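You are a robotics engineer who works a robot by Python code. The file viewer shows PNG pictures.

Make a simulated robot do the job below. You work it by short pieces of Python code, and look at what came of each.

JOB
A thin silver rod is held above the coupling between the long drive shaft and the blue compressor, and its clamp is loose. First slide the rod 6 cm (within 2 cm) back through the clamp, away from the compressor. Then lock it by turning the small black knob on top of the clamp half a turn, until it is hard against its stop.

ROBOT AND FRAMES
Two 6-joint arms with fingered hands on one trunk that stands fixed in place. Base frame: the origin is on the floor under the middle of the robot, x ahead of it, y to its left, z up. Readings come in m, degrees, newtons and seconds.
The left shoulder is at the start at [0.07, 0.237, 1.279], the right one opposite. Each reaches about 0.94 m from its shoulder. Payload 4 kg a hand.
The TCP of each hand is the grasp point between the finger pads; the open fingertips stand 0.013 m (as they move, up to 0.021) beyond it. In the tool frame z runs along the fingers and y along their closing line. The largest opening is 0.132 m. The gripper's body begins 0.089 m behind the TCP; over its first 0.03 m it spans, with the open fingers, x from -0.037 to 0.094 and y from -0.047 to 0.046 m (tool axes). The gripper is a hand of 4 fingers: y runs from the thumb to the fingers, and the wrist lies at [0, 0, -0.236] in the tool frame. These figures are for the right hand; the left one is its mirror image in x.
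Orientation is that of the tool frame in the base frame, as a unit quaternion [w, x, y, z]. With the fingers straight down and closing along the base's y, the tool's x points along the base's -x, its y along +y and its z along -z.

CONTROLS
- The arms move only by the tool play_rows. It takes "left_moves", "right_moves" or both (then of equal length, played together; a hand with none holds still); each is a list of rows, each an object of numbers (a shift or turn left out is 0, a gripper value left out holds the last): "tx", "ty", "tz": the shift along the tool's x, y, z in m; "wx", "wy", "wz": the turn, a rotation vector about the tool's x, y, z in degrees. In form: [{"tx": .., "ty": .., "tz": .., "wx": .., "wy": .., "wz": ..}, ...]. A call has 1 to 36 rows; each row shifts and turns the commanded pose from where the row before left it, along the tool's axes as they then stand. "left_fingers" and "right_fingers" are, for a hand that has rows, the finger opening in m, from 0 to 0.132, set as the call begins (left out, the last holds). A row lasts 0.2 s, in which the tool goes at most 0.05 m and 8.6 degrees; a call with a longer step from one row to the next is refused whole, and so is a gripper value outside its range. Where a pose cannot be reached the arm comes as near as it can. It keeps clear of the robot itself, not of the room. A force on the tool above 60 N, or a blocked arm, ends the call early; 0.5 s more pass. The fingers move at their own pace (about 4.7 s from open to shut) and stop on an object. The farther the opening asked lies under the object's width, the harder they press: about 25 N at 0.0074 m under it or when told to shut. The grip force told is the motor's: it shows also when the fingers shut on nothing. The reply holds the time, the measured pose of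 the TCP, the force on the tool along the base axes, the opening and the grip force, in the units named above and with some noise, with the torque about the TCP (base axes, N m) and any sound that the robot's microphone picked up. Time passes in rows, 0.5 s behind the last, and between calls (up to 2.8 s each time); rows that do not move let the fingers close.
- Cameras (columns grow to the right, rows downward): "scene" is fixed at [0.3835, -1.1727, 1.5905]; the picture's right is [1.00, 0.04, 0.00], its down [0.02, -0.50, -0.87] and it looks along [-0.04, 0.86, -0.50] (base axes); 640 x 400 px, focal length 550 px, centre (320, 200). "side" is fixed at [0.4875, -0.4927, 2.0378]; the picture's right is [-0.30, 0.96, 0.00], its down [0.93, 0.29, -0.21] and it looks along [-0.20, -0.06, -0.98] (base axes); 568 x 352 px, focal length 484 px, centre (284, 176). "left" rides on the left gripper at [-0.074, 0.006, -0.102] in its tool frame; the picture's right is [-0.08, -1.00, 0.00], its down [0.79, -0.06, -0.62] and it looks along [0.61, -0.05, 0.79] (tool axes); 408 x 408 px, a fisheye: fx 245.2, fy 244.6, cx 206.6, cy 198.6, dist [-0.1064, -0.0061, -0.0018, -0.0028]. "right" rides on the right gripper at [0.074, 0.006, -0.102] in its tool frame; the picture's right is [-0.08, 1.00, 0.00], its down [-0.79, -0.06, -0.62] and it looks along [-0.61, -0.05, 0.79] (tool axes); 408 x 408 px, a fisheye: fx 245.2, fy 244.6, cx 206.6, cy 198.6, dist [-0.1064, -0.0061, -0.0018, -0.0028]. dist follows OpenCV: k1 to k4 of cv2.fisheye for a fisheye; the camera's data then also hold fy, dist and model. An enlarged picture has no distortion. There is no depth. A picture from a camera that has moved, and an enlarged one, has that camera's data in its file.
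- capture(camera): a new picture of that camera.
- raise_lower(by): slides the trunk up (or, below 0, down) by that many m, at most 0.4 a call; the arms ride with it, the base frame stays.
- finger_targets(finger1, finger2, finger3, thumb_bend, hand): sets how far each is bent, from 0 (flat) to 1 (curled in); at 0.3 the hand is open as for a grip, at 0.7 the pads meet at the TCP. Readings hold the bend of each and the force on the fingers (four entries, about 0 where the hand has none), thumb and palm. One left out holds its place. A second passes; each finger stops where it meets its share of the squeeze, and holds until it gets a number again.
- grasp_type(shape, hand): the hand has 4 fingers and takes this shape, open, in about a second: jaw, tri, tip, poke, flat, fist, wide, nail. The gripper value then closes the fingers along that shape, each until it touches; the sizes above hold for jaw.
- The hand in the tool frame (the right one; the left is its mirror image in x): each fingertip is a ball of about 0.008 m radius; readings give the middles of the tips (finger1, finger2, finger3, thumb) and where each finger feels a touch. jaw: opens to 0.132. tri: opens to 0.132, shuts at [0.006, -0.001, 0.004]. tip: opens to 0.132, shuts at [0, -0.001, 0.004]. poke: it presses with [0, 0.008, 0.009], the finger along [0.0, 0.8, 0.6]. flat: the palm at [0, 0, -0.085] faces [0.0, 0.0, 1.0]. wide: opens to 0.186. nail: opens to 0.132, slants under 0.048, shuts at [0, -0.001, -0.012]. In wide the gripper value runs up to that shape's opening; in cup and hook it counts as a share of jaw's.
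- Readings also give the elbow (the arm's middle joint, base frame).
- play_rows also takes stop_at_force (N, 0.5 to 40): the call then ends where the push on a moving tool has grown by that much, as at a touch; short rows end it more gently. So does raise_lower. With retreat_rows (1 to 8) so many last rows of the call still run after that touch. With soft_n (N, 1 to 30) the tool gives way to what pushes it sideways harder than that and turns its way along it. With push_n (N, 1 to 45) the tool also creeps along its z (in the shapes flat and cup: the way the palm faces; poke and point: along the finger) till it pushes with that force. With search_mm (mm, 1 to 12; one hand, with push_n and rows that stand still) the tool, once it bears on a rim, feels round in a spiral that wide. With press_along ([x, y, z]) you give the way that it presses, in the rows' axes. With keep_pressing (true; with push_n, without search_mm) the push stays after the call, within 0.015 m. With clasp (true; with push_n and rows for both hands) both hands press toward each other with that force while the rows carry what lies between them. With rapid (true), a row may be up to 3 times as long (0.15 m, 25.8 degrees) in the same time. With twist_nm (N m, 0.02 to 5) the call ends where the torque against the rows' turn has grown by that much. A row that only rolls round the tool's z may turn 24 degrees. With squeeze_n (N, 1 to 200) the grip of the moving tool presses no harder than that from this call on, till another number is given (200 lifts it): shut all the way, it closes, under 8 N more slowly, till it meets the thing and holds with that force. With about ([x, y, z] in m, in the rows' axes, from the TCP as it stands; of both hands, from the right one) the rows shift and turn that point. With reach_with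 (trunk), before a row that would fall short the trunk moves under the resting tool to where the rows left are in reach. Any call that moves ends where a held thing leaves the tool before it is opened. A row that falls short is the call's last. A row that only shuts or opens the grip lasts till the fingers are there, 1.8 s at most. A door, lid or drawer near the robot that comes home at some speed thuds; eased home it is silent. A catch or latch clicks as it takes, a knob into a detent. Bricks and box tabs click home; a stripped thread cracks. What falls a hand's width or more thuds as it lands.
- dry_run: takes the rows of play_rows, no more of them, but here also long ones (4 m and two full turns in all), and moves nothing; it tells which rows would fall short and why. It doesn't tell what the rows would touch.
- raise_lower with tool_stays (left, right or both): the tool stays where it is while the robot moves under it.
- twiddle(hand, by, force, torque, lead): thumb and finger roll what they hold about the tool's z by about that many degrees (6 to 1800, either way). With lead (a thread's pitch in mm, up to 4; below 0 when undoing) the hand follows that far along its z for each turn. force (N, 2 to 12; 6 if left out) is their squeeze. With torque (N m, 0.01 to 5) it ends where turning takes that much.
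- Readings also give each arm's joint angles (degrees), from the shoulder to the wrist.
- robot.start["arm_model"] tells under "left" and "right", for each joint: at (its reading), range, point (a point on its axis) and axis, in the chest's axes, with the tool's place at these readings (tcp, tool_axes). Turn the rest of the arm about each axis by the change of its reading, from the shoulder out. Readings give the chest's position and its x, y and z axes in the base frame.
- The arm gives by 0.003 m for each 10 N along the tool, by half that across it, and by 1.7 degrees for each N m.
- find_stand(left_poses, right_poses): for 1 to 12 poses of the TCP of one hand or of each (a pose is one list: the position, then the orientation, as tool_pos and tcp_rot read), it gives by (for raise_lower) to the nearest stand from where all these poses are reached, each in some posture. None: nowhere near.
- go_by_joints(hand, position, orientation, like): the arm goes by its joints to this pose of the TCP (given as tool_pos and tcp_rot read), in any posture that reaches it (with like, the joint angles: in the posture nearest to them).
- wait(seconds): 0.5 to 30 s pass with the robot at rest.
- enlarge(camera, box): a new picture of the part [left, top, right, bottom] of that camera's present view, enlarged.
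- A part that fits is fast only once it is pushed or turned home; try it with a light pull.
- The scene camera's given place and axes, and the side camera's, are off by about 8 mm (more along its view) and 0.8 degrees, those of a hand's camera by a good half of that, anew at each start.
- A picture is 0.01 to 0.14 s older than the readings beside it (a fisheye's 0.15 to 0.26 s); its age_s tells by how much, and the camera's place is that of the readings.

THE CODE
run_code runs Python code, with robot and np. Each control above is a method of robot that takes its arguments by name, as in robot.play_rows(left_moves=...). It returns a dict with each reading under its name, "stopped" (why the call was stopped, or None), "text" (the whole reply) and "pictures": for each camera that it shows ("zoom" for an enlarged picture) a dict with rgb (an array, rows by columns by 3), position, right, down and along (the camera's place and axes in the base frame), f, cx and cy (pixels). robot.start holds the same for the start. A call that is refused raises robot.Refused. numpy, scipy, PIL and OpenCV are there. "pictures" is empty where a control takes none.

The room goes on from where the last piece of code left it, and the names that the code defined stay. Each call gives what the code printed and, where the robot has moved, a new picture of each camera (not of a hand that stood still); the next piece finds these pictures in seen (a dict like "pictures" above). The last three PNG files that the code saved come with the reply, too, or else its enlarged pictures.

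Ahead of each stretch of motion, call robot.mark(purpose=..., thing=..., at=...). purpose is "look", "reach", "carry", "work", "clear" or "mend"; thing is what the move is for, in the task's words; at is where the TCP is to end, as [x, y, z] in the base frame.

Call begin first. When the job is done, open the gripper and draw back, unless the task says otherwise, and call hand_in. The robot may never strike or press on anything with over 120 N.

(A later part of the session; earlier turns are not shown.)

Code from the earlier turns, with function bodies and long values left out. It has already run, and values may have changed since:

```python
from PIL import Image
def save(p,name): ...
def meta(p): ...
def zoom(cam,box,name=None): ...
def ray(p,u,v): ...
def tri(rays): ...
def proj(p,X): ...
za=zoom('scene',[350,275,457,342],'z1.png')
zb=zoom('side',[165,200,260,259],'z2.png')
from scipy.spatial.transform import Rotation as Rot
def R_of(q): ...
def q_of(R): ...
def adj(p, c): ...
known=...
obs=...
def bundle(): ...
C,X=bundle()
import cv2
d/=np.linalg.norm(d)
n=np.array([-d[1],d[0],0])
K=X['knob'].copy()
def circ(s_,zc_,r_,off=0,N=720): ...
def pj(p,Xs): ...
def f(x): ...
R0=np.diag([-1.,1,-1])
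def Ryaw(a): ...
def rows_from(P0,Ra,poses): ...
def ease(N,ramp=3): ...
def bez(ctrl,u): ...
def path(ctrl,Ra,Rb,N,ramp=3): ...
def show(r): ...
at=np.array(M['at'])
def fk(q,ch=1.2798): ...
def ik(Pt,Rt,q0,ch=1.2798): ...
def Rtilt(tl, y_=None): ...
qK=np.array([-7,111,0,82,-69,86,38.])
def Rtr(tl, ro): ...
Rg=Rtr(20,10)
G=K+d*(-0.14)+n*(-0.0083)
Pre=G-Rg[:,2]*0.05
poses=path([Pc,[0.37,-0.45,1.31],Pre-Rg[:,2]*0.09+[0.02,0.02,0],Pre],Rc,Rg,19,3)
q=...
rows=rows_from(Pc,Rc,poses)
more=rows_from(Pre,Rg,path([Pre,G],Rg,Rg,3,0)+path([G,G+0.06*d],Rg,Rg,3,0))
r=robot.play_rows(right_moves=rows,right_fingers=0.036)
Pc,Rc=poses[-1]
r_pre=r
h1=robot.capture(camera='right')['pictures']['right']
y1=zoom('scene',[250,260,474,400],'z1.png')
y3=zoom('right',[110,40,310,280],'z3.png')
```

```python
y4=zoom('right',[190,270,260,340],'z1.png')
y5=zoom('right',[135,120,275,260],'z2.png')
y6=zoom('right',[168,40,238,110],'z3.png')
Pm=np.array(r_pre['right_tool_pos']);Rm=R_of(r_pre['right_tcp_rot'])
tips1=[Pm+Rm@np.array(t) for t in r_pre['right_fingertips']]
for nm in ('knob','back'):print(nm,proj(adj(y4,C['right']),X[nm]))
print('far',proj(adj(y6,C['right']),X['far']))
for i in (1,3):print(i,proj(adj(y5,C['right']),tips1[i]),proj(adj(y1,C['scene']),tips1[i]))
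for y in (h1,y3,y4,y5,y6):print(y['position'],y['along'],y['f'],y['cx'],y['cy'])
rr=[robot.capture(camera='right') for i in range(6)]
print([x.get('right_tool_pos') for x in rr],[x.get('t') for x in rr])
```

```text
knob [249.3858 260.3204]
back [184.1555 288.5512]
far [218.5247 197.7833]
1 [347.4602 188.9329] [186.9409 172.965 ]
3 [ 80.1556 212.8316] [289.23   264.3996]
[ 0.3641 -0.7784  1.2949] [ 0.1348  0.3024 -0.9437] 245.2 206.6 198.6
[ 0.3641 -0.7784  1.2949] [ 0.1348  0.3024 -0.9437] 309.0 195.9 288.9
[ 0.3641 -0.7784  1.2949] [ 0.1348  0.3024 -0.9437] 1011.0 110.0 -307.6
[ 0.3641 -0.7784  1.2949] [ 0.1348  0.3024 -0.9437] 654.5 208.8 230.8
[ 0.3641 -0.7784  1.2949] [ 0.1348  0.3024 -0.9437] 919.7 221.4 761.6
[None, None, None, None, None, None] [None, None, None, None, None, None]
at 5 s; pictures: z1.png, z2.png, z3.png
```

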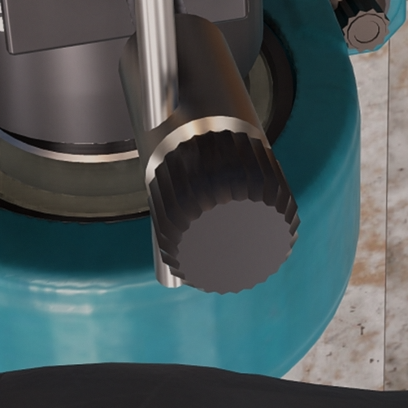

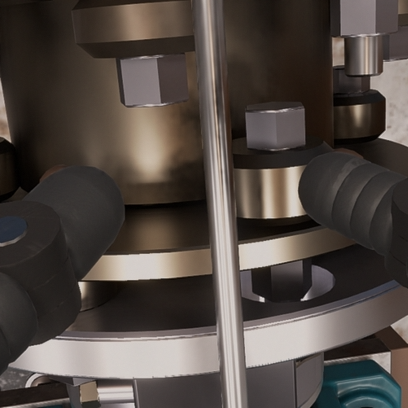

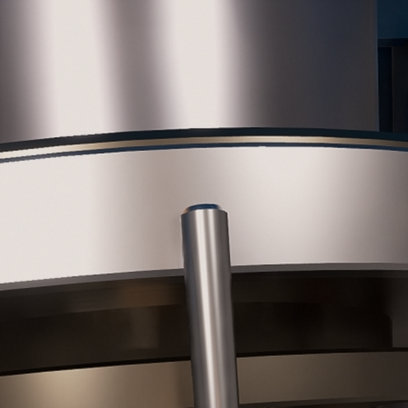

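```python
obs+= [('knob','right',y4,(235,246)),('far','right',y6,(203,208))]
known+=[('right',y5,tips1[1],(340,190)),('right',y5,tips1[3],(78,210)),('scene',y1,tips1[1],(184,173)),('scene',y1,tips1[3],(284,266))]
C,X=bundle()
dd=X['back']-X['far'];print(np.linalg.norm(dd),np.degrees(np.arctan2(dd[1],dd[0])))
for nm in ('far','back','knob'):print(nm,Rm.T@(X[nm]-Pm))
```

```text
back [ 0.482  -0.6253  1.1282] [0.0009 0.0012 0.0016]
bolt [ 0.1633 -0.6481  0.6945] [0.0023 0.0032 0.0087]
far [ 0.3168 -0.7902  1.1292] [0.0008 0.001  0.0015]
knob [ 0.4521 -0.6433  1.1539] [0.0008 0.0011 0.0015]
lid [ 0.0668 -0.7403  1.194 ] [0.0018 0.0018 0.0023]
nip [ 0.5995 -0.6053  1.0489] [0.0015 0.0015 0.0021]
{'scene': array([-0.0022,  0.0012,  0.0097, -0.0096,  0.0001, -0.006 ]), 'side': array([-0.0001,  0.0008, -0.0068, -0.0091,  0.0004, -0.0029]), 'right': array([-0.    , -0.0001, -0.0046,  0.0025,  0.0006, -0.0025])}
[-0.4  0.2  1.1 -1.1  0.  -0.7 -0.   0.2 -0.8 -1.   0.  -0.3 -0.  -0.
 -1.1  0.5  0.1 -0.5 -0.4 -0.5 -0.   0.4 -0.2  0.1  0.5 -0.2 -0.5  0.5
 -0.3 -0.6 -0.1 -0.   0.  -0.1  0.6 -0.6 -0.8 -0.2 -0.7  0.5  0.5  0.2
  0.3  0.   0.2 -0.3 -0.1  0.6  0.2 -0.2  0.7  0.3  0.1 -1.4  0.2  0.6
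 -0.7 -0.3  0.2  0.1  0.5 -0.1 -0.3 -0.   0.   0.5  0.2 -0.1]
0.23338919702228447 44.95899094614679
far [0.056  0.0005 0.0696]
back [-0.1637  0.0009 -0.0093]
knob [-0.1236  0.0136 -0.02  ]
at 5 s; pictures: none, as the robot has not moved
```

```python
d=X['back']-X['far'];d[2]=0;d/=np.linalg.norm(d);n=np.array([-d[1],d[0],0]);K=X['knob'].copy()
def go(poses,**kw):
    global Pc,Rc
    r=robot.play_rows(right_moves=rows_from(Pc,Rc,poses),**kw)
    if r['stopped']: Pc,Rc=np.array(r['right_tool_pos']),R_of(r['right_tcp_rot'])
    else: Pc,Rc=poses[-1]
    return r
G=Pc+Rc@np.array([0,0.0012,0.046])
robot.mark(purpose='reach',thing='thin silver rod',at=G.tolist())
r=go(path([Pc,G],Rc,Rc,5,1),right_fingers=0.024);show(r)
if not r['stopped'] and np.linalg.norm(r['right_wrist_force'])<3:
    r=go([(Pc,Rc)],right_fingers=0.0,squeeze_n=16);show(r)
y1=zoom('scene',[250,260,474,400],'z1.png')
y5b=zoom('right',[135,120,275,260],'z2.png')
```

```text
stopped None
t 6.7
right_tool_pos [0.3588, -0.7476, 1.1316]
right_tcp_rot [-0.193, -0.388, 0.901, 0.014]
right_wrist_force [-0.3, -0.1, -0.3]
right_ft_torque [0.01, 0.04, -0.02]
right_opening 0.0236
right_gripper_force 0.1
right_bend [0.03, 0.63, 0.03, 0.63]
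right_finger forces [0.0, 0.0, 0.0, 0.1, 0.0, 0.1]
right_fingertips [[0.023, 0.0994, -0.0091], [0.0, 0.0187, 0.0054], [-0.0233, 0.0999, -0.0082], [0.0001, -0.0216, 0.0038]]
right_joint angles [-16.1, 109.7, 0.0, 68.8, -80.1, 99.2, 23.1]
right_elbow [0.1349, -0.5734, 1.3864]
chest position [0.0002, -0.0008, 1.2798]
stopped None
t 9.2
right_tool_pos [0.3582, -0.7479, 1.1315]
right_tcp_rot [-0.193, -0.388, 0.901, 0.014]
right_wrist_force [1.8, -1.1, -0.1]
right_ft_torque [-0.01, -0.03, 0.0]
right_opening 0.0044
right_gripper_force 16.3
right_bend [0.25, 0.7, 0.25, 0.69]
right_finger forces [0.1, 13.0, 0.0, 0.0, 15.3, 0.0]
right_fingertips [[0.0232, 0.079, 0.0041], [-0.0004, 0.0096, 0.0035], [-0.0228, 0.0793, 0.0044], [-0.0005, -0.0113, 0.0025]]
right_joint angles [-15.8, 109.6, 0.0, 68.9, -80.4, 99.4, 23.2]
right_elbow [0.1327, -0.5741, 1.3848]
chest position [0.0005, -0.0011, 1.2781]
at 9 s; pictures: scene, right, side, z1.png, z2.png
```

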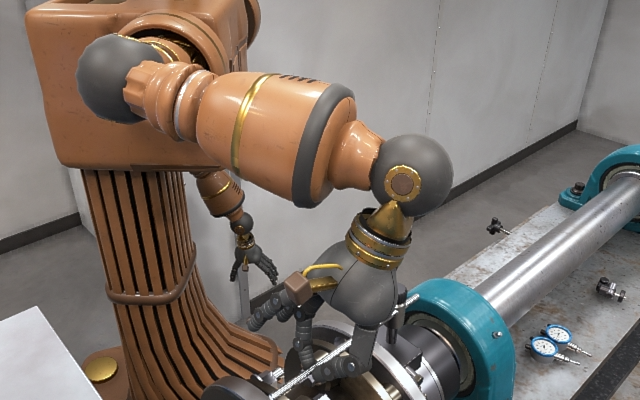

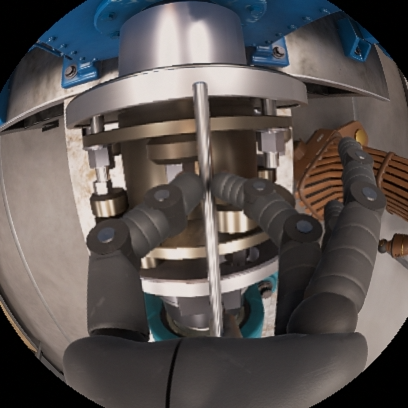

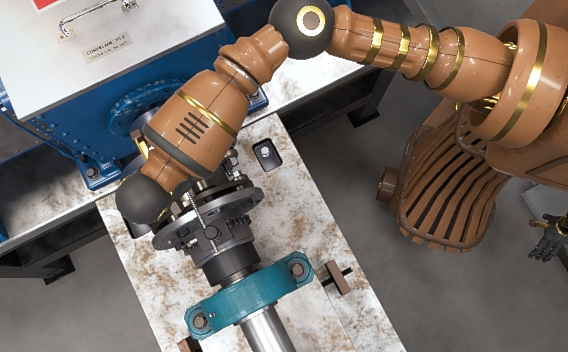

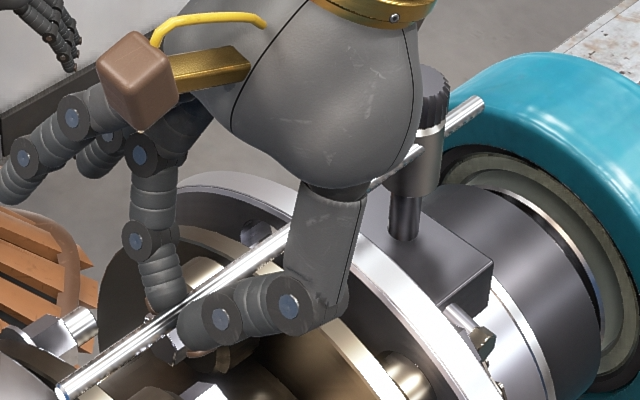

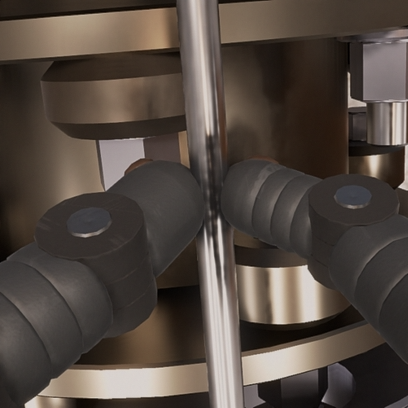

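```python
E=Pc+0.061*d
robot.mark(purpose='work',thing='thin silver rod',at=E.tolist())
r=go(path([Pc,E],Rc,Rc,14,1),stop_at_force=20);show(r);print(r['text'][-300:])
w1=zoom('scene',[260,265,440,400],'z1.png')
w2=zoom('side',[130,130,270,270],'z2.png')
w3=zoom('right',[110,60,310,340],'z3.png')
for nm in ('far','back'):
    for t in (0,0.05,0.06,0.07): print(nm,t,proj(adj(w1,C['scene']),X[nm]+t*d),proj(adj(w2,C['side']),X[nm]+t*d),proj(adj(w3,C['right']),X[nm]+t*d))
```

```text
stopped None
t 12.4
right_tool_pos [0.4018, -0.705, 1.1309]
right_tcp_rot [-0.193, -0.388, 0.901, 0.014]
right_wrist_force [1.6, -2.4, -0.1]
right_ft_torque [0.0, 0.03, -0.03]
right_opening 0.0043
right_gripper_force 16.2
right_bend [0.26, 0.7, 0.26, 0.69]
right_finger forces [0.1, 12.6, 0.1, 0.0, 15.7, 0.0]
right_fingertips [[0.0229, 0.0779, 0.0034], [-0.0004, 0.0096, 0.0035], [-0.0227, 0.0782, 0.0042], [-0.0005, -0.0113, 0.0025]]
right_joint angles [-25.7, 119.3, 0.0, 70.5, -67.7, 93.0, 27.3]
right_elbow [0.1743, -0.5482, 1.4218]
chest position [0.0003, -0.0016, 1.2781]
 70.5, -67.7, 93.0, 27.3]
right_elbow: [0.1743, -0.5482, 1.4218]
right joints allow a turn about the tool's z of: [140.0, -200.0]
trunk travel left (down, up): [-0.761, 0.179]
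chest position: [0.0003, -0.0016, 1.2781]
chest axes: [[1.0, 0.0002, -0.0005], [-0.0002, 1.0, 0.001], [0.0005, -0.001, 1.0]]
far 0 [ 86.1946 390.5052] [195.2746  37.5279] [ 175.7658 -126.1369]
far 0.05 [196.0617 314.2612] [222.3621  92.9844] [187.3053  30.8643]
far 0.06 [216.738  299.9126] [227.8426 104.2046] [189.2476  57.2903]
far 0.07 [237.0114 285.8435] [233.3443 115.4684] [191.0899  82.3568]
back 0 [519.7635  91.2316] [326.5346 305.9661] [211.4364 361.9728]
back 0.05 [591.4139  41.4439] [356.199  366.6955] [215.5209 417.3136]
back 0.06 [605.0565  31.964 ] [362.2041 378.989 ] [216.2581 427.3022]
back 0.07 [618.4826  22.6346] [368.2335 391.3325] [216.9717 436.9712]
at 12 s; pictures: scene, right, side, z1.png, z2.png, z3.png
```

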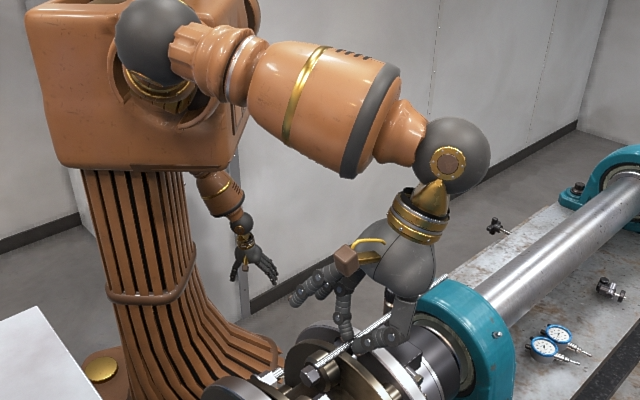

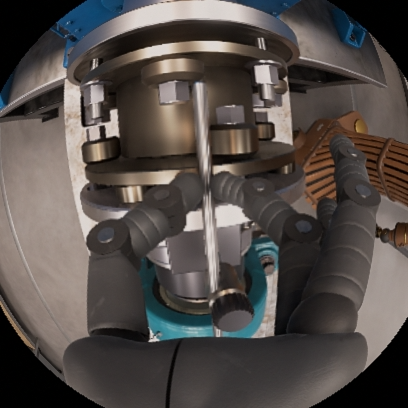

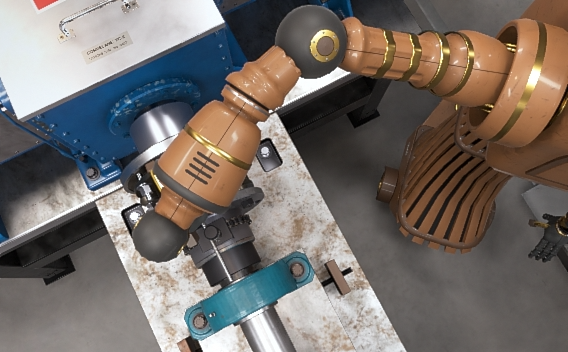

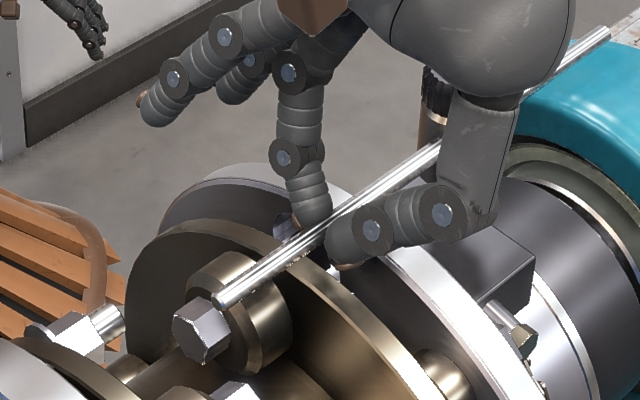

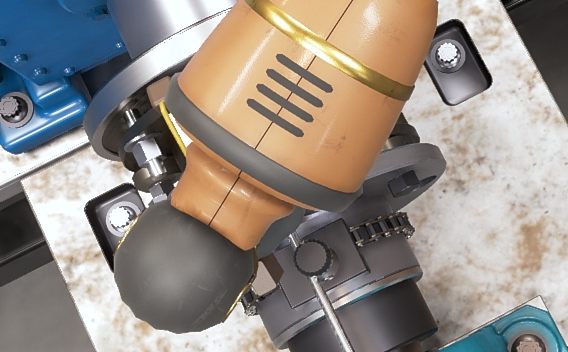

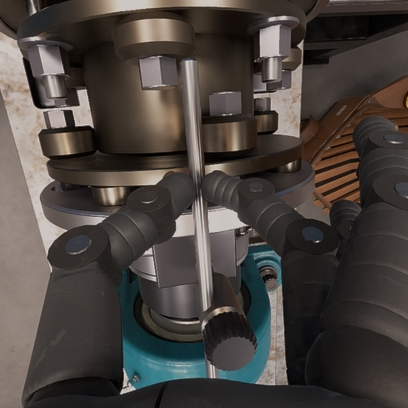

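```python
w4=zoom('right',[195,265,270,340],'z1.png')
print(proj(adj(w4,C['right']),X['knob']))
Rk=Ryaw(135)
pin=np.array([-0.0003,-0.001,0.0])
Kg=np.array([K[0],K[1],1.1505])-Rk@pin
Kp=Kg+[0,0,0.032]
poses=path([Pc,Pc+[0.003,0,0.06],Kp-0.03*d+[0,0,0.025],Kp],Rc,Rk,15,2)
q=np.array(r['right_joint angles'])
seg=[(np.array([0,sg*(0.031+0.04*u),0.005-0.03*u]),0.008+0.005*u) for sg in(1,-1) for u in np.linspace(0,1,5)]+[(np.array([x,0.1,-0.005]),0.01) for x in(-.023,.023)]
for p_,R_ in poses:
    q,e=ik(p_,R_,q)
    cl=[]
    for c_,r_ in seg:
        v=p_+R_@c_-K;cl.append(np.hypot(max(0,np.hypot(v[0],v[1])-0.014),max(0,v[2]))-r_)
    print(p_,np.round(q),round(min(cl),3))
rows=rows_from(Pc,Rc,poses)
print(max(np.linalg.norm([x['wx'],x['wy'],x['wz']]) for x in rows))
print(robot.dry_run(right_moves=rows+[dict(tz=0.032),dict(wz=105),dict(wz=105)])['text'])
```

```text
[207.0433 265.4825]
[ 0.4017 -0.7032  1.1369] [-25. 119.   0.  71. -68.  93.  25.] 0.062
[ 0.4025 -0.7026  1.1455] [-22. 119.   0.  72. -69.  93.  21.] 0.061
[ 0.4044 -0.7008  1.1569] [-19. 118.   0.  73. -71.  94.  15.] 0.055
[ 0.4069 -0.6979  1.1668] [-16. 117.   0.  75. -72.  94.   9.] 0.048
[ 0.4099 -0.6941  1.1752] [-14. 117.   0.  76. -72.  94.   3.] 0.041
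[ 0.4135 -0.6896  1.182 ] [-12. 116.   0.  77. -73.  94.  -3.] 0.035
[ 0.4175 -0.6844  1.1873] [-10. 116.   0.  78. -73.  94.  -9.] 0.03
[ 0.4219 -0.6789  1.191 ] [ -8. 116.   0.  79. -72.  93. -15.] 0.026
[ 0.4266 -0.673   1.1933] [ -7. 115.   0.  79. -72.  93. -21.] 0.024
[ 0.4315 -0.6669  1.1941] [ -7. 115.   0.  80. -71.  92. -27.] 0.024
[ 0.4365 -0.6609  1.1933] [ -6. 115.   0.  80. -70.  91. -34.] 0.024
[ 0.4415 -0.655   1.1912] [ -6. 115.   0.  80. -68.  90. -40.] 0.023
[ 0.4466 -0.6494  1.1876] [ -6. 114.   0.  81. -67.  89. -47.] 0.021
[ 0.4499 -0.6459  1.1843] [ -7. 114.   0.  80. -66.  88. -51.] 0.021
[ 0.4516 -0.6442  1.1825] [ -7. 114.   0.  80. -65.  87. -54.] 0.021
6.967778436650638
every row is in reach
right fingertips at the last pose, as now bent (base frame): [[0.521, -0.602, 1.147], [0.46, -0.642, 1.147], [0.533, -0.647, 1.147], [0.441, -0.648, 1.148]]
at 12 s; pictures: scene, side, z1.png
```

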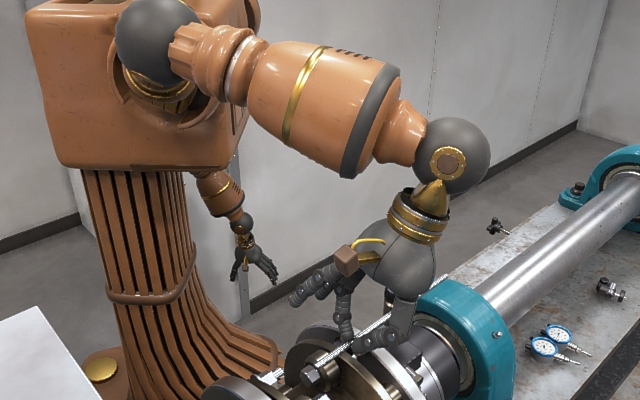

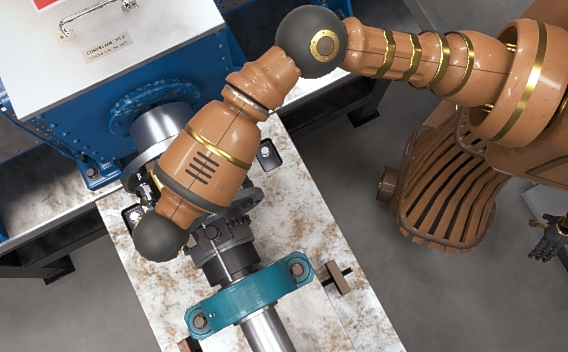

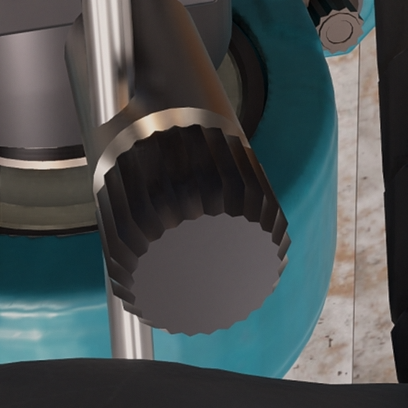

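```python
obs+=[('knob','right',w4,(209,275))]
robot.mark(purpose='clear',thing='thin silver rod',at=Pc.tolist())
r=go([(Pc,Rc)],right_fingers=0.02);print(r['right_opening'],r['right_gripper_force'],r['stopped'])
robot.mark(purpose='reach',thing='small black knob',at=Kg.tolist())
r=go(poses,right_fingers=0.046);show(r);r_kp=r
v1=zoom('scene',[300,250,460,390],'z1.png')
v2=zoom('side',[130,130,290,290],'z2.png')
v3=zoom('right',[135,90,275,230],'z3.png')
print(proj(adj(v3,C['right']),X['knob']),proj(adj(v1,C['scene']),X['far']+0.06*d),proj(adj(v1,C['scene']),X['back']+0.06*d))
```

```text
0.0221 0.0 None
stopped None
t 18.1
right_tool_pos [0.4518, -0.6437, 1.1815]
right_tcp_rot [0.001, 0.924, -0.382, 0.002]
right_wrist_force [-0.2, -0.2, -1.2]
right_ft_torque [0.01, -0.02, -0.01]
right_opening 0.0471
right_gripper_force 0.0
right_bend [0.01, 0.57, 0.01, 0.56]
right_finger forces [0.0, 0.0, 0.1, 0.0, 0.0, 0.0]
right_fingertips [[0.0237, 0.1022, -0.0123], [0.0002, 0.0298, 0.0057], [-0.023, 0.1018, -0.0122], [0.0002, -0.0329, 0.003]]
right_joint angles [-6.6, 114.1, 0.0, 80.4, -65.4, 87.2, -53.8]
right_elbow [0.1197, -0.5642, 1.4234]
chest position [-0.0009, 0.0002, 1.2781]
[205.3436 240.0586] [134.7505 332.0369] [509.2116  73.6503]
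at 18 s; pictures: scene, right, side, z1.png, z2.png, z3.png
```

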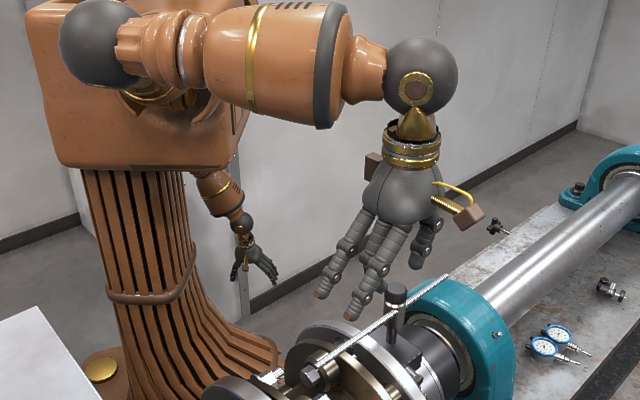

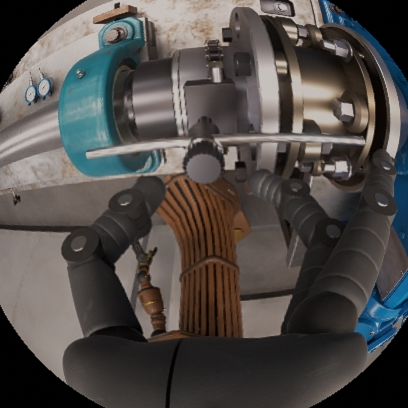

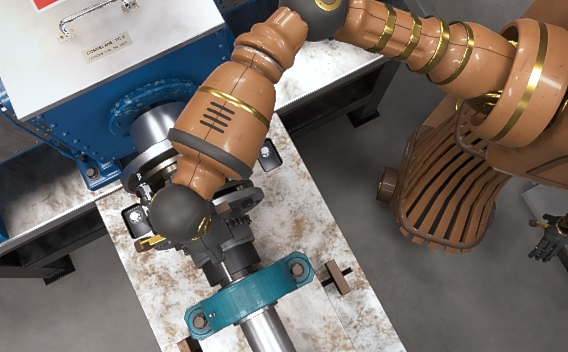

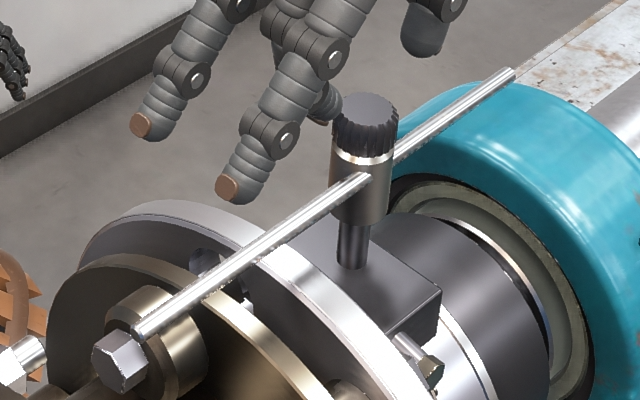

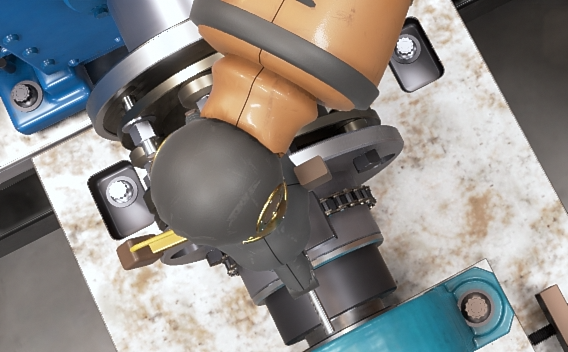

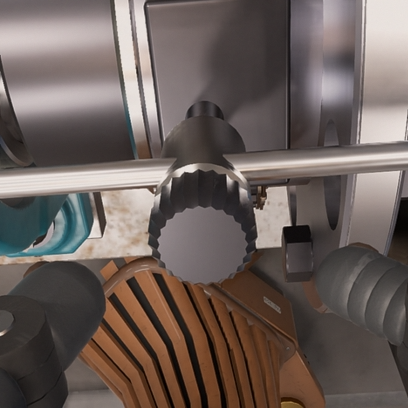

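```python
obs+=[('knob','right',v3,(202,245))]
C,X=bundle();K=X['knob'].copy()
Kg=np.array([K[0],K[1],K[2]-0.0035])-Rk@pin
print(Kg,Pc)
robot.mark(purpose='reach',thing='small black knob',at=Kg.tolist())
r=go(path([Pc,Kg],Rc,Rk,5,1),right_fingers=0.04);show(r)
if not r['stopped'] and np.linalg.norm(r['right_wrist_force'])<3:
    r=go([(Pc,Rc)],right_fingers=0.0,squeeze_n=20);show(r)
print(r['text'])
u1=zoom('scene',[350,260,457,342],'z1.png')
u3=zoom('right',[150,135,260,245],'z3.png')
```

```text
back [ 0.4819 -0.625   1.1284] [0.0009 0.0011 0.0016]
bolt [ 0.1638 -0.6475  0.696 ] [0.0022 0.003  0.0086]
far [ 0.3168 -0.7899  1.1293] [0.0007 0.0008 0.0014]
knob [ 0.452  -0.6428  1.1542] [0.0006 0.0007 0.0013]
lid [ 0.0669 -0.74    1.1939] [0.0018 0.0018 0.0022]
nip [ 0.5994 -0.6051  1.0494] [0.0015 0.0014 0.0021]
{'scene': array([-0.0027,  0.0013,  0.0102, -0.0093,  0.0007, -0.0066]), 'side': array([-0.    ,  0.0006, -0.0064, -0.0094,  0.0006, -0.0029]), 'right': array([ 0.0004, -0.0005, -0.0044,  0.0013,  0.    , -0.0025])}
[-0.5  0.3  1.1 -1.   0.1 -0.7 -0.   0.1 -0.7 -1.   0.1 -0.3  0.1 -0.2
 -1.1  0.3  0.  -0.5 -0.4 -0.5 -0.   0.4 -0.1  0.1  0.5 -0.2 -0.6  0.5
 -0.5 -0.4 -0.3  0.2  0.   0.1  0.6 -0.3 -0.9 -0.2 -0.8  0.4  0.5  0.1
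  0.3  0.   0.1 -0.3 -0.1  0.2  0.4 -0.1  0.7  0.3  0.1 -1.4  0.3  0.6
 -0.7 -0.4  0.2  0.   0.5 -0.1 -0.3 -0.   0.3  1.4  0.1  0.1 -0.1 -0.9
  0.3 -0.6]
[ 0.4515 -0.6437  1.1507] [ 0.4516 -0.6442  1.1825]
stopped None
t 20.0
right_tool_pos [0.4515, -0.6453, 1.1509]
right_tcp_rot [0.001, 0.924, -0.382, 0.003]
right_wrist_force [0.0, -0.3, -0.4]
right_ft_torque [0.0, -0.02, 0.01]
right_opening 0.0395
right_gripper_force 0.0
right_bend [0.02, 0.58, 0.02, 0.58]
right_finger forces [0.1, 0.0, 0.0, 0.0, 0.1, 0.0]
right_fingertips [[0.0233, 0.0997, -0.0102], [0.0004, 0.0283, 0.0049], [-0.0225, 0.0998, -0.0101], [0.0003, -0.0291, 0.0046]]
right_joint angles [-6.5, 110.4, 0.0, 82.5, -69.1, 85.9, -52.0]
right_elbow [0.114, -0.5736, 1.4005]
chest position [-0.0008, 0.0001, 1.2781]
stopped None
t 21.7
right_tool_pos [0.4514, -0.6438, 1.1492]
right_tcp_rot [0.001, 0.924, -0.382, 0.002]
right_wrist_force [0.4, 1.5, 0.3]
right_ft_torque [0.01, -0.02, -0.03]
right_opening 0.0221
right_gripper_force 20.3
right_bend [0.15, 0.65, 0.14, 0.63]
right_finger forces [0.1, 16.9, 0.1, 0.0, 18.1, 0.0]
right_fingertips [[0.0229, 0.0868, -0.0003], [0.0004, 0.0175, 0.0036], [-0.0224, 0.0893, -0.0016], [0.0001, -0.0199, 0.0027]]
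right_joint angles [-6.6, 110.4, 0.0, 82.6, -69.1, 85.8, -52.0]
right_elbow [0.1169, -0.5718, 1.3983]
chest position [-0.0006, 0.0002, 1.2781]
t: 21.7
left_tool_pos: [0.0954, 0.3066, 0.3875]
left_tcp_rot: [0.009, 0.715, 0.697, 0.062]
left_wrist_force: [-0.1, 0.2, 0.4]
left_mean force: [-0.09, 0.12, -0.19]
left_ft_torque: [-0.06, -0.01, -0.01]
left_opening: 0.1317
left_gripper_force: 0.1
left_shape: jaw
left_bend: [0.3, 0.3, 0.3, 0.3]
left_finger forces: [0.0, 0.0, 0.1, 0.0, 0.0, 0.0]
left_fingertips: [[-0.0233, 0.0741, 0.0047], [0.0006, 0.0743, 0.0051], [0.0229, 0.074, 0.0045], [-0.0001, -0.0751, 0.0039]]
left_joint angles: [-24.9, 5.1, 0.0, 51.4, 0.3, -20.8, 0.5]
left_elbow: [-0.0511, 0.2667, 0.941]
right_tool_pos: [0.4514, -0.6438, 1.1492]
right_tcp_rot: [0.001, 0.924, -0.382, 0.002]
right_wrist_force: [0.4, 1.5, 0.3]
right_mean force: [0.19, 0.25, -0.14]
right_ft_torque: [0.01, -0.02, -0.03]
right_opening: 0.0221
right_gripper_force: 20.3
right_shape: tip
right_bend: [0.15, 0.65, 0.14, 0.63]
right_finger forces: [0.1, 16.9, 0.1, 0.0, 18.1, 0.0]
right_fingertips: [[0.0229, 0.0868, -0.0003], [0.0004, 0.0175, 0.0036], [-0.0224, 0.0893, -0.0016], [0.0001, -0.0199, 0.0027]]
right_touch: [-, [-0.0002, 0.0123, 0.0039], -, [0.0001, -0.013, 0.0032]]
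right_joint angles: [-6.6, 110.4, 0.0, 82.6, -69.1, 85.8, -52.0]
right_elbow: [0.1169, -0.5718, 1.3983]
right joints allow a turn about the tool's z of: [220.0, -120.0]
trunk travel left (down, up): [-0.761, 0.179]
chest position: [-0.0006, 0.0002, 1.2781]
chest axes: [[1.0, 0.0001, -0.0004], [-0.0001, 1.0, 0.0001], [0.0004, -0.0001, 1.0]]
at 22 s; pictures: scene, right, side, z1.png, z3.png
```

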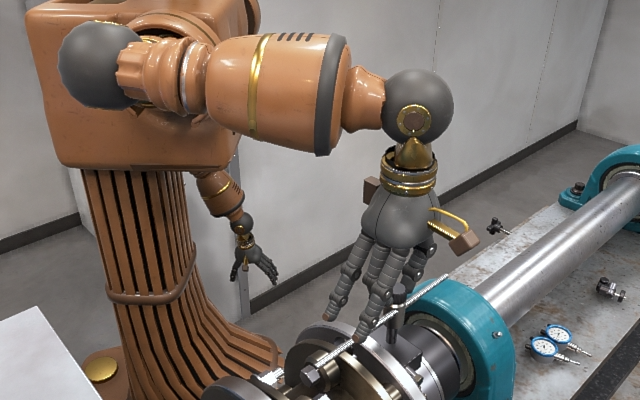

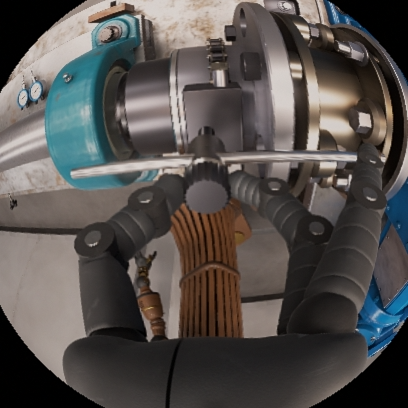

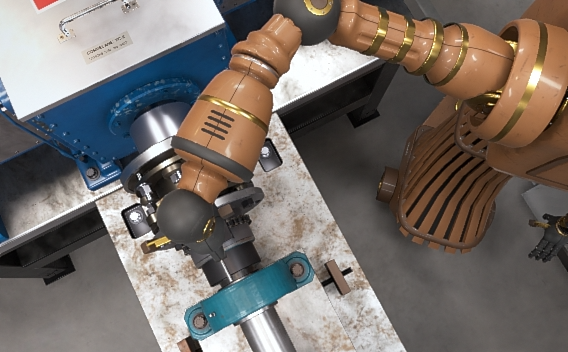

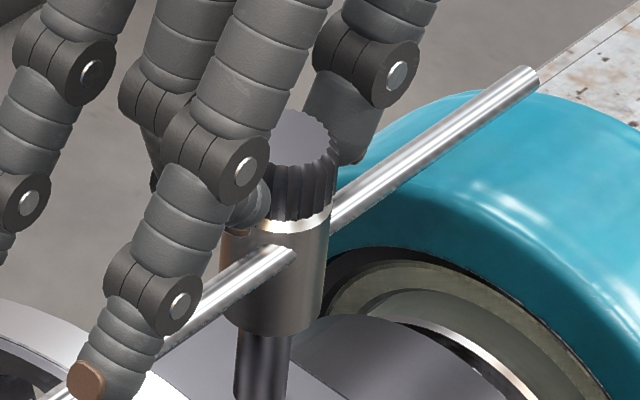

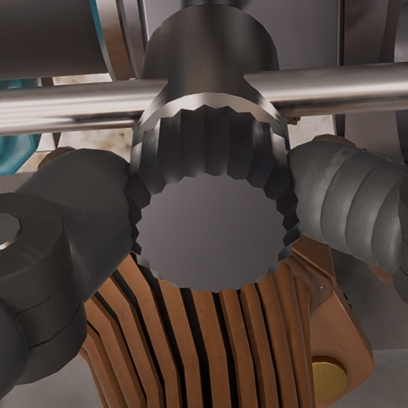

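```python
def yaw_of(r):
    R=R_of(r['right_tcp_rot'])@R0.T;return np.degrees(np.arctan2(R[1,0],R[0,0]))
robot.mark(purpose='work',thing='small black knob',at=Kg.tolist())
steps=[3,6,9]+[11]*12+[9,6]
print(sum(steps))
r=robot.play_rows(right_moves=[dict(wz=a) for a in steps],about=[0,-0.001,0],twist_nm=0.25);show(r);print('turned',135-yaw_of(r));print(r['text'][-500:])
u1=zoom('scene',[350,260,457,342],'z1.png')
u4=zoom('right',[150,135,260,245],'z3.png')
```

```text
165
stopped None
t 25.5
right_tool_pos [0.4517, -0.6437, 1.1504]
right_tcp_rot [-0.001, 0.26, 0.966, 0.0]
right_wrist_force [-4.5, 0.4, 0.2]
right_ft_torque [0.01, 0.02, 0.07]
right_opening 0.0216
right_gripper_force 20.5
right_bend [0.15, 0.65, 0.16, 0.63]
right_finger forces [0.0, 17.8, 0.1, 0.1, 19.6, 0.0]
right_fingertips [[0.0233, 0.0891, -0.0007], [0.0002, 0.0169, 0.0048], [-0.0232, 0.0882, 0.0001], [0.0001, -0.0199, 0.0027]]
right_joint angles [-6.6, 110.5, 0.0, 82.7, -68.8, 86.0, 113.3]
right_elbow [0.116, -0.5725, 1.4008]
chest position [-0.0011, 0.0001, 1.2781]
turned 165.12849662460744
91, -0.0007], [0.0002, 0.0169, 0.0048], [-0.0232, 0.0882, 0.0001], [0.0001, -0.0199, 0.0027]]
right_touch: [-, [-0.0004, 0.0126, 0.0047], -, [0.0001, -0.0128, 0.0038]]
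right_joint angles: [-6.6, 110.5, 0.0, 82.7, -68.8, 86.0, 113.3]
right_elbow: [0.116, -0.5725, 1.4008]
right joints allow a turn about the tool's z of: [60.0, -280.0]
trunk travel left (down, up): [-0.761, 0.179]
chest position: [-0.0011, 0.0001, 1.2781]
chest axes: [[1.0, 0.0001, 0.0], [-0.0001, 1.0, 0.0002], [0.0, -0.0002, 1.0]]
at 25 s; pictures: scene, right, side, z1.png, z3.png
```

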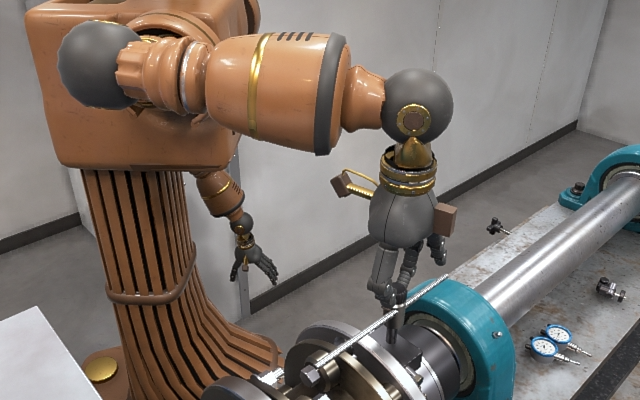

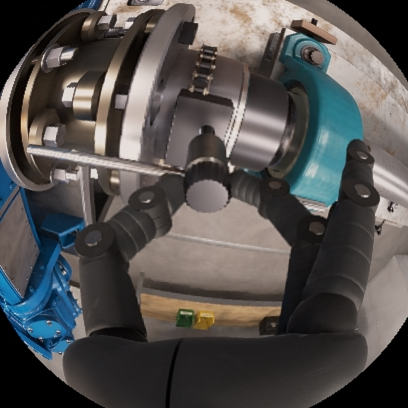

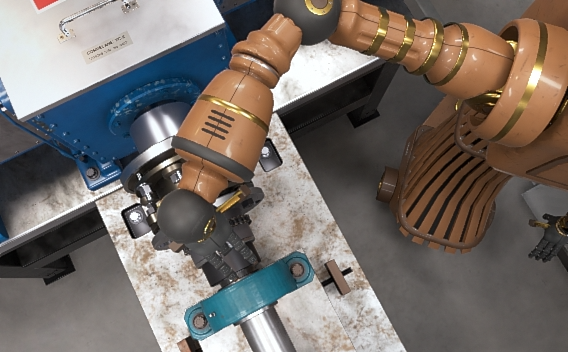

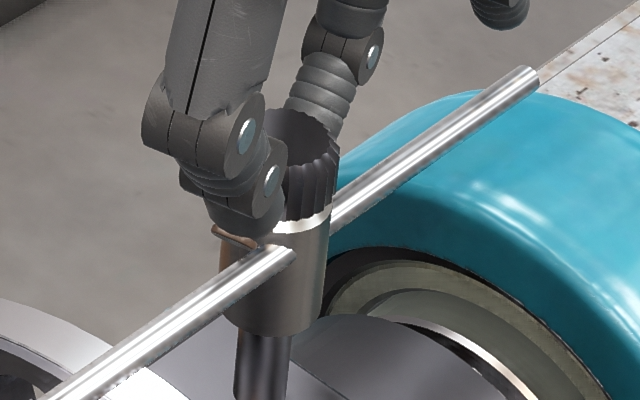

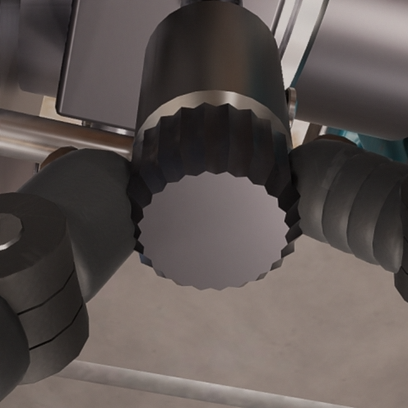

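```python
r=robot.play_rows(right_moves=[dict(wz=a) for a in [3]*4+[2]*12],about=[0,-0.001,0],twist_nm=0.25);show(r);print('turned',135-yaw_of(r));print(r['text'][-500:])
u1b=zoom('scene',[350,260,457,342],'z1.png')
u5=zoom('right',[150,135,260,245],'z3.png')
```

```text
stopped stopped in row 10 (right hand): the torque grew by the amount asked; the commanded pose is now the measured one
t 28.2
right_tool_pos [0.4521, -0.6441, 1.1502]
right_tcp_rot [0.0, 0.44, 0.898, 0.002]
right_wrist_force [0.5, 0.9, 1.3]
right_ft_torque [0.04, -0.01, 0.25]
right_opening 0.0217
right_gripper_force 19.6
right_bend [0.15, 0.65, 0.16, 0.63]
right_finger forces [0.1, 20.5, 0.0, 0.0, 20.8, 0.0]
right_fingertips [[0.0233, 0.0891, -0.0007], [0.0003, 0.0175, 0.0036], [-0.0232, 0.0882, 0.0001], [0.0001, -0.0199, 0.0027]]
right_joint angles [-6.8, 110.5, 0.0, 82.5, -68.6, 85.8, 135.1]
right_elbow [0.116, -0.5725, 1.4008]
chest position [-0.0011, 0.0002, 1.2781]
turned 187.20746887236717
ch: [-, [-0.0006, 0.0127, 0.004], -, [0.0012, -0.013, 0.0027]]
right_joint angles: [-6.8, 110.5, 0.0, 82.5, -68.6, 85.8, 135.1]
right_elbow: [0.116, -0.5725, 1.4008]
right joints allow a turn about the tool's z of: [30.0, -300.0]
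trunk travel left (down, up): [-0.761, 0.179]
chest position: [-0.0011, 0.0002, 1.2781]
chest axes: [[1.0, 0.0, 0.0], [0.0, 1.0, 0.0001], [0.0, -0.0001, 1.0]]
stopped in row 10 (right hand): the torque grew by the amount asked; the commanded pose is now the measured one
at 28 s; pictures: scene, right, side, z1.png, z3.png
```

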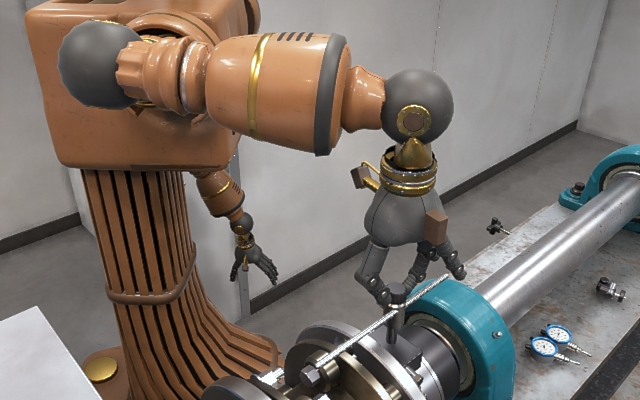

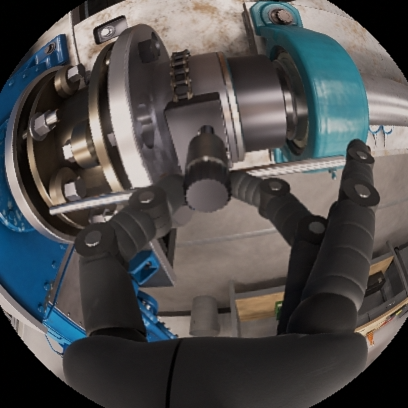

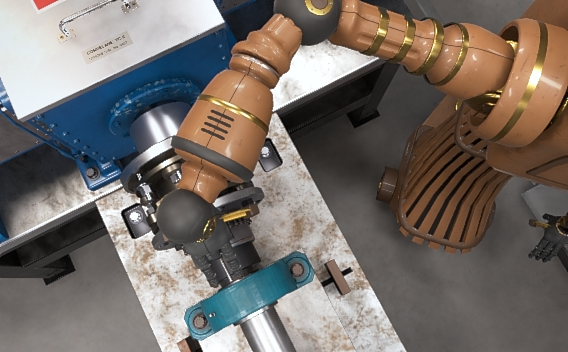

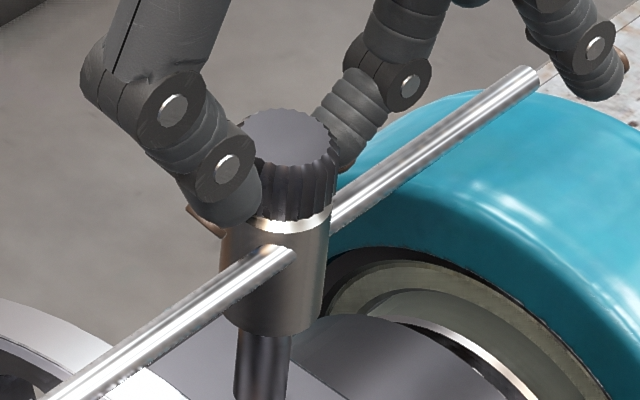

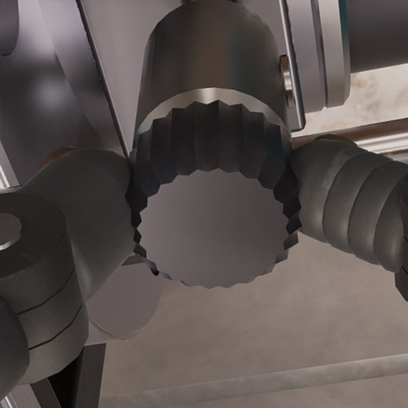

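```python
za2=zoom('scene',[350,275,457,342])
def crop(p): return cv2.resize(p['rgb'][30:220,190:360],None,fx=3,fy=3,interpolation=cv2.INTER_CUBIC)
Image.fromarray(np.clip(np.hstack([crop(za),crop(za2)]).astype(float)*1.6,0,255).astype(np.uint8)).save('z1.png')
# top face rectified into base-frame plan view from the hand camera pictures
def plan(p,cam,N=320,half=0.016):
    a=adj(p,C[cam]);g=np.linspace(-half,half,N);xx,yy=np.meshgrid(g,-g)
    uv=pj(a,np.stack([K[0]+xx.ravel(),K[1]+yy.ravel(),np.full(N*N,K[2])],1)).astype(np.float32)
    return cv2.remap(p['rgb'],uv[:,0].reshape(N,N),uv[:,1].reshape(N,N),cv2.INTER_CUBIC)
ims=[plan(zb,'side'),plan(u3,'right'),plan(u4,'right'),plan(u5,'right')]
Image.fromarray(np.clip(np.hstack(ims)*1.5,0,255).astype(np.uint8)).save('z2.png')
```

```text
at 28 s; pictures: z1.png, z2.png
```

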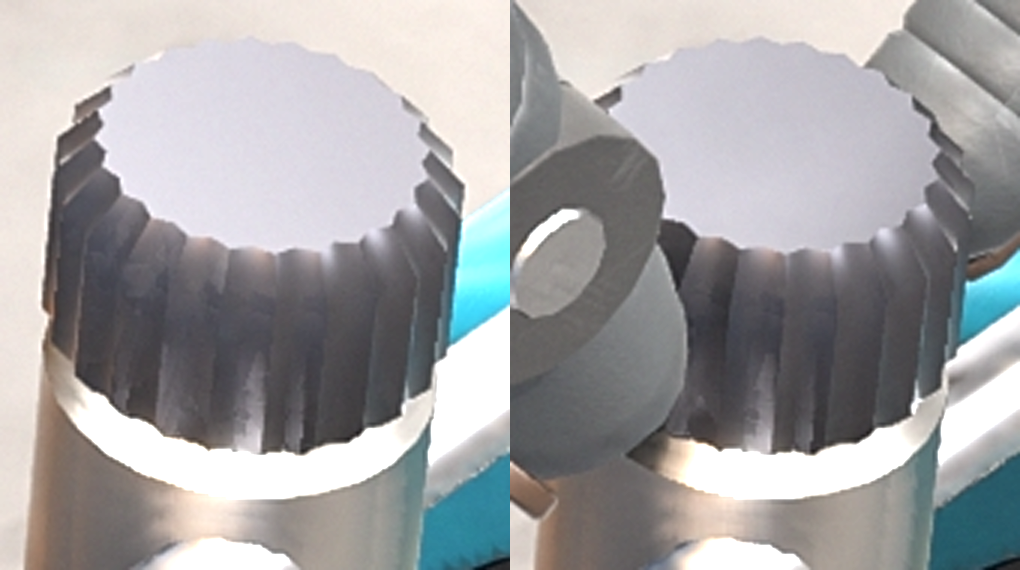

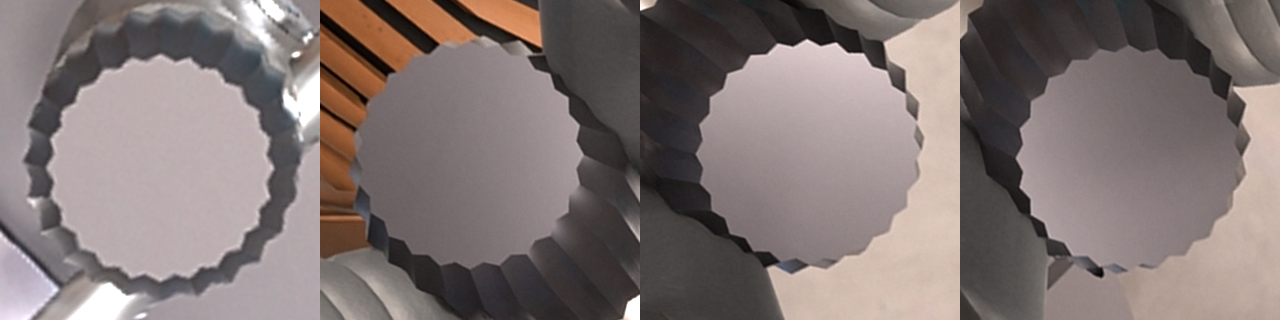

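```python
Pc,Rc=np.array(r['right_tool_pos']),R_of(r['right_tcp_rot'])
End=Pc+np.array([-0.02,0.06,0.15])
poses=path([Pc,Pc+[0,0,0.11],End],Rc,Rc,12,2)
t=robot.dry_run(right_moves=rows_from(Pc,Rc,poses))['text'];print(t)
if t.startswith('every row'):
    robot.mark(purpose='clear',thing='small black knob',at=End.tolist())
    r=go([(Pc,Rc)],right_fingers=0.042);print(r['right_opening'],r['right_gripper_force'],r['stopped'])
    r=go(poses,right_fingers=0.132);show(r)
    za3=zoom('scene',[350,275,457,342])
    Image.fromarray(np.clip(np.hstack([crop(za),crop(za3)]).astype(float)*1.6,0,255).astype(np.uint8)).save('z1.png')
    e1=zoom('scene',[260,265,440,400],'z2.png')
    for nm in('far','back'):print(nm,proj(adj(e1,C['scene']),X[nm]+0.06*d))
```

```text
every row is in reach
right fingertips at the last pose, as now bent (base frame): [[0.489, -0.51, 1.301], [0.447, -0.571, 1.296], [0.515, -0.548, 1.3], [0.416, -0.594, 1.297]]
0.0415 0.1 None
stopped None
t 32.5
right_tool_pos [0.4323, -0.5828, 1.3005]
right_tcp_rot [0.0, 0.442, 0.897, 0.001]
right_wrist_force [0.1, 0.3, 0.3]
right_ft_torque [0.0, -0.01, 0.02]
right_opening 0.1306
right_gripper_force 0.1
right_bend [0.01, 0.3, 0.02, 0.3]
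right_finger forces [0.0, 0.0, 0.0, 0.0, 0.1, 0.0]
right_fingertips [[0.0231, 0.1025, -0.0116], [-0.0003, 0.0739, 0.0048], [-0.0229, 0.1021, -0.0123], [-0.0003, -0.0755, 0.0038]]
right_joint angles [1.4, 125.7, 0.0, 83.8, -54.5, 94.9, 137.5]
right_elbow [0.0922, -0.5305, 1.4883]
chest position [-0.0009, 0.0003, 1.2781]
far [216.5964 299.9149]
back [605.0165  32.0095]
at 32 s; pictures: scene, right, side, z1.png, z2.png
```

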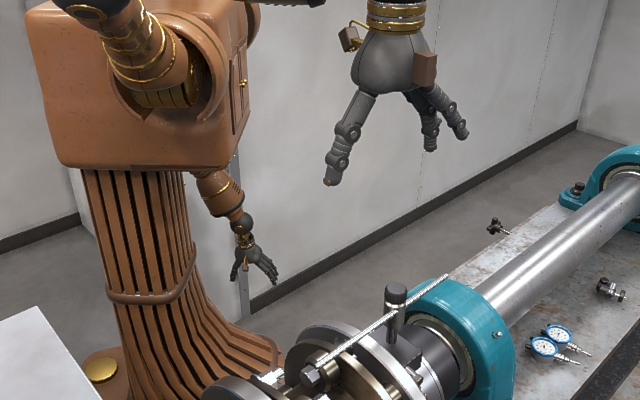

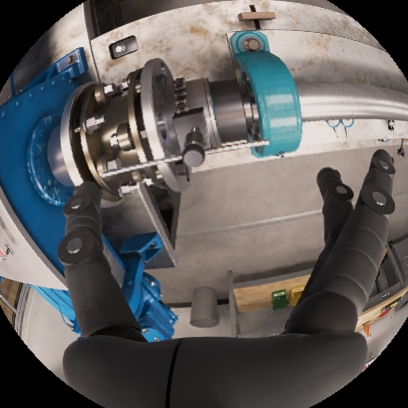

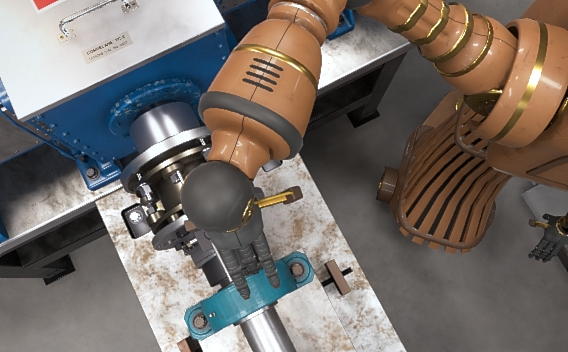

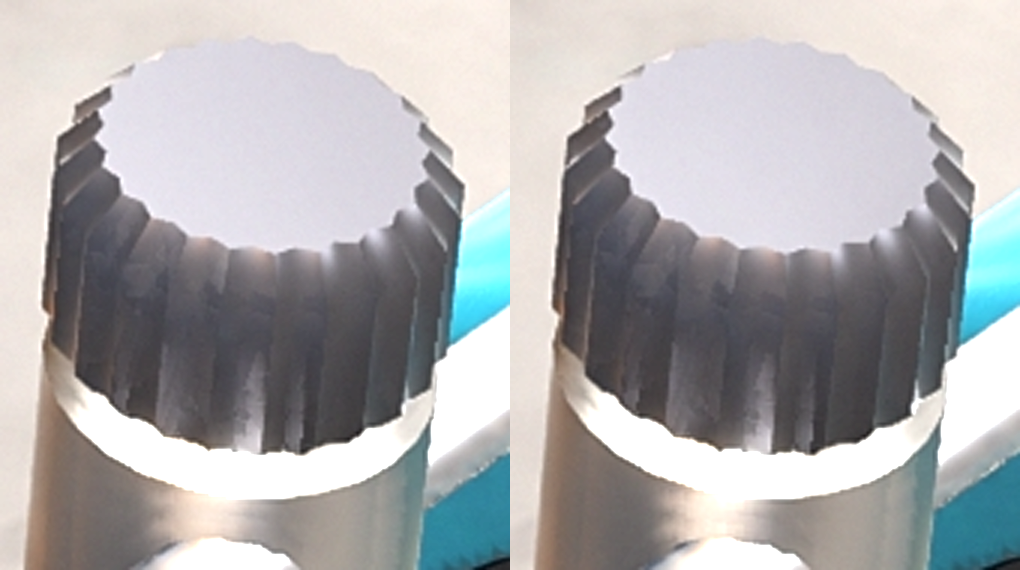

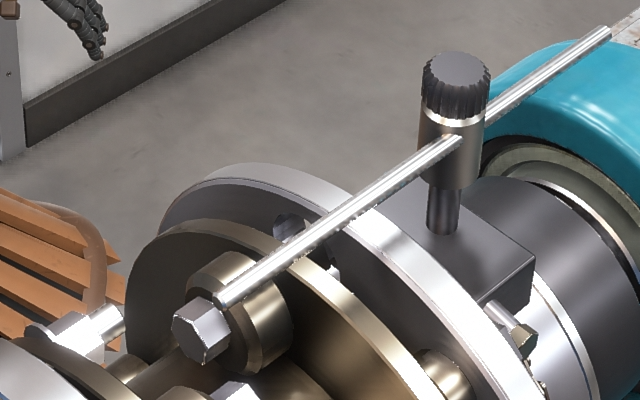

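```python
def crop2(p): return cv2.resize(p['rgb'][140:240,260:350],None,fx=6,fy=6,interpolation=cv2.INTER_CUBIC)
Image.fromarray(np.clip(np.hstack([crop2(u1),crop2(u1b)]).astype(float)*2,0,255).astype(np.uint8)).save('z1.png')
```

```text
at 32 s; pictures: z1.png
```

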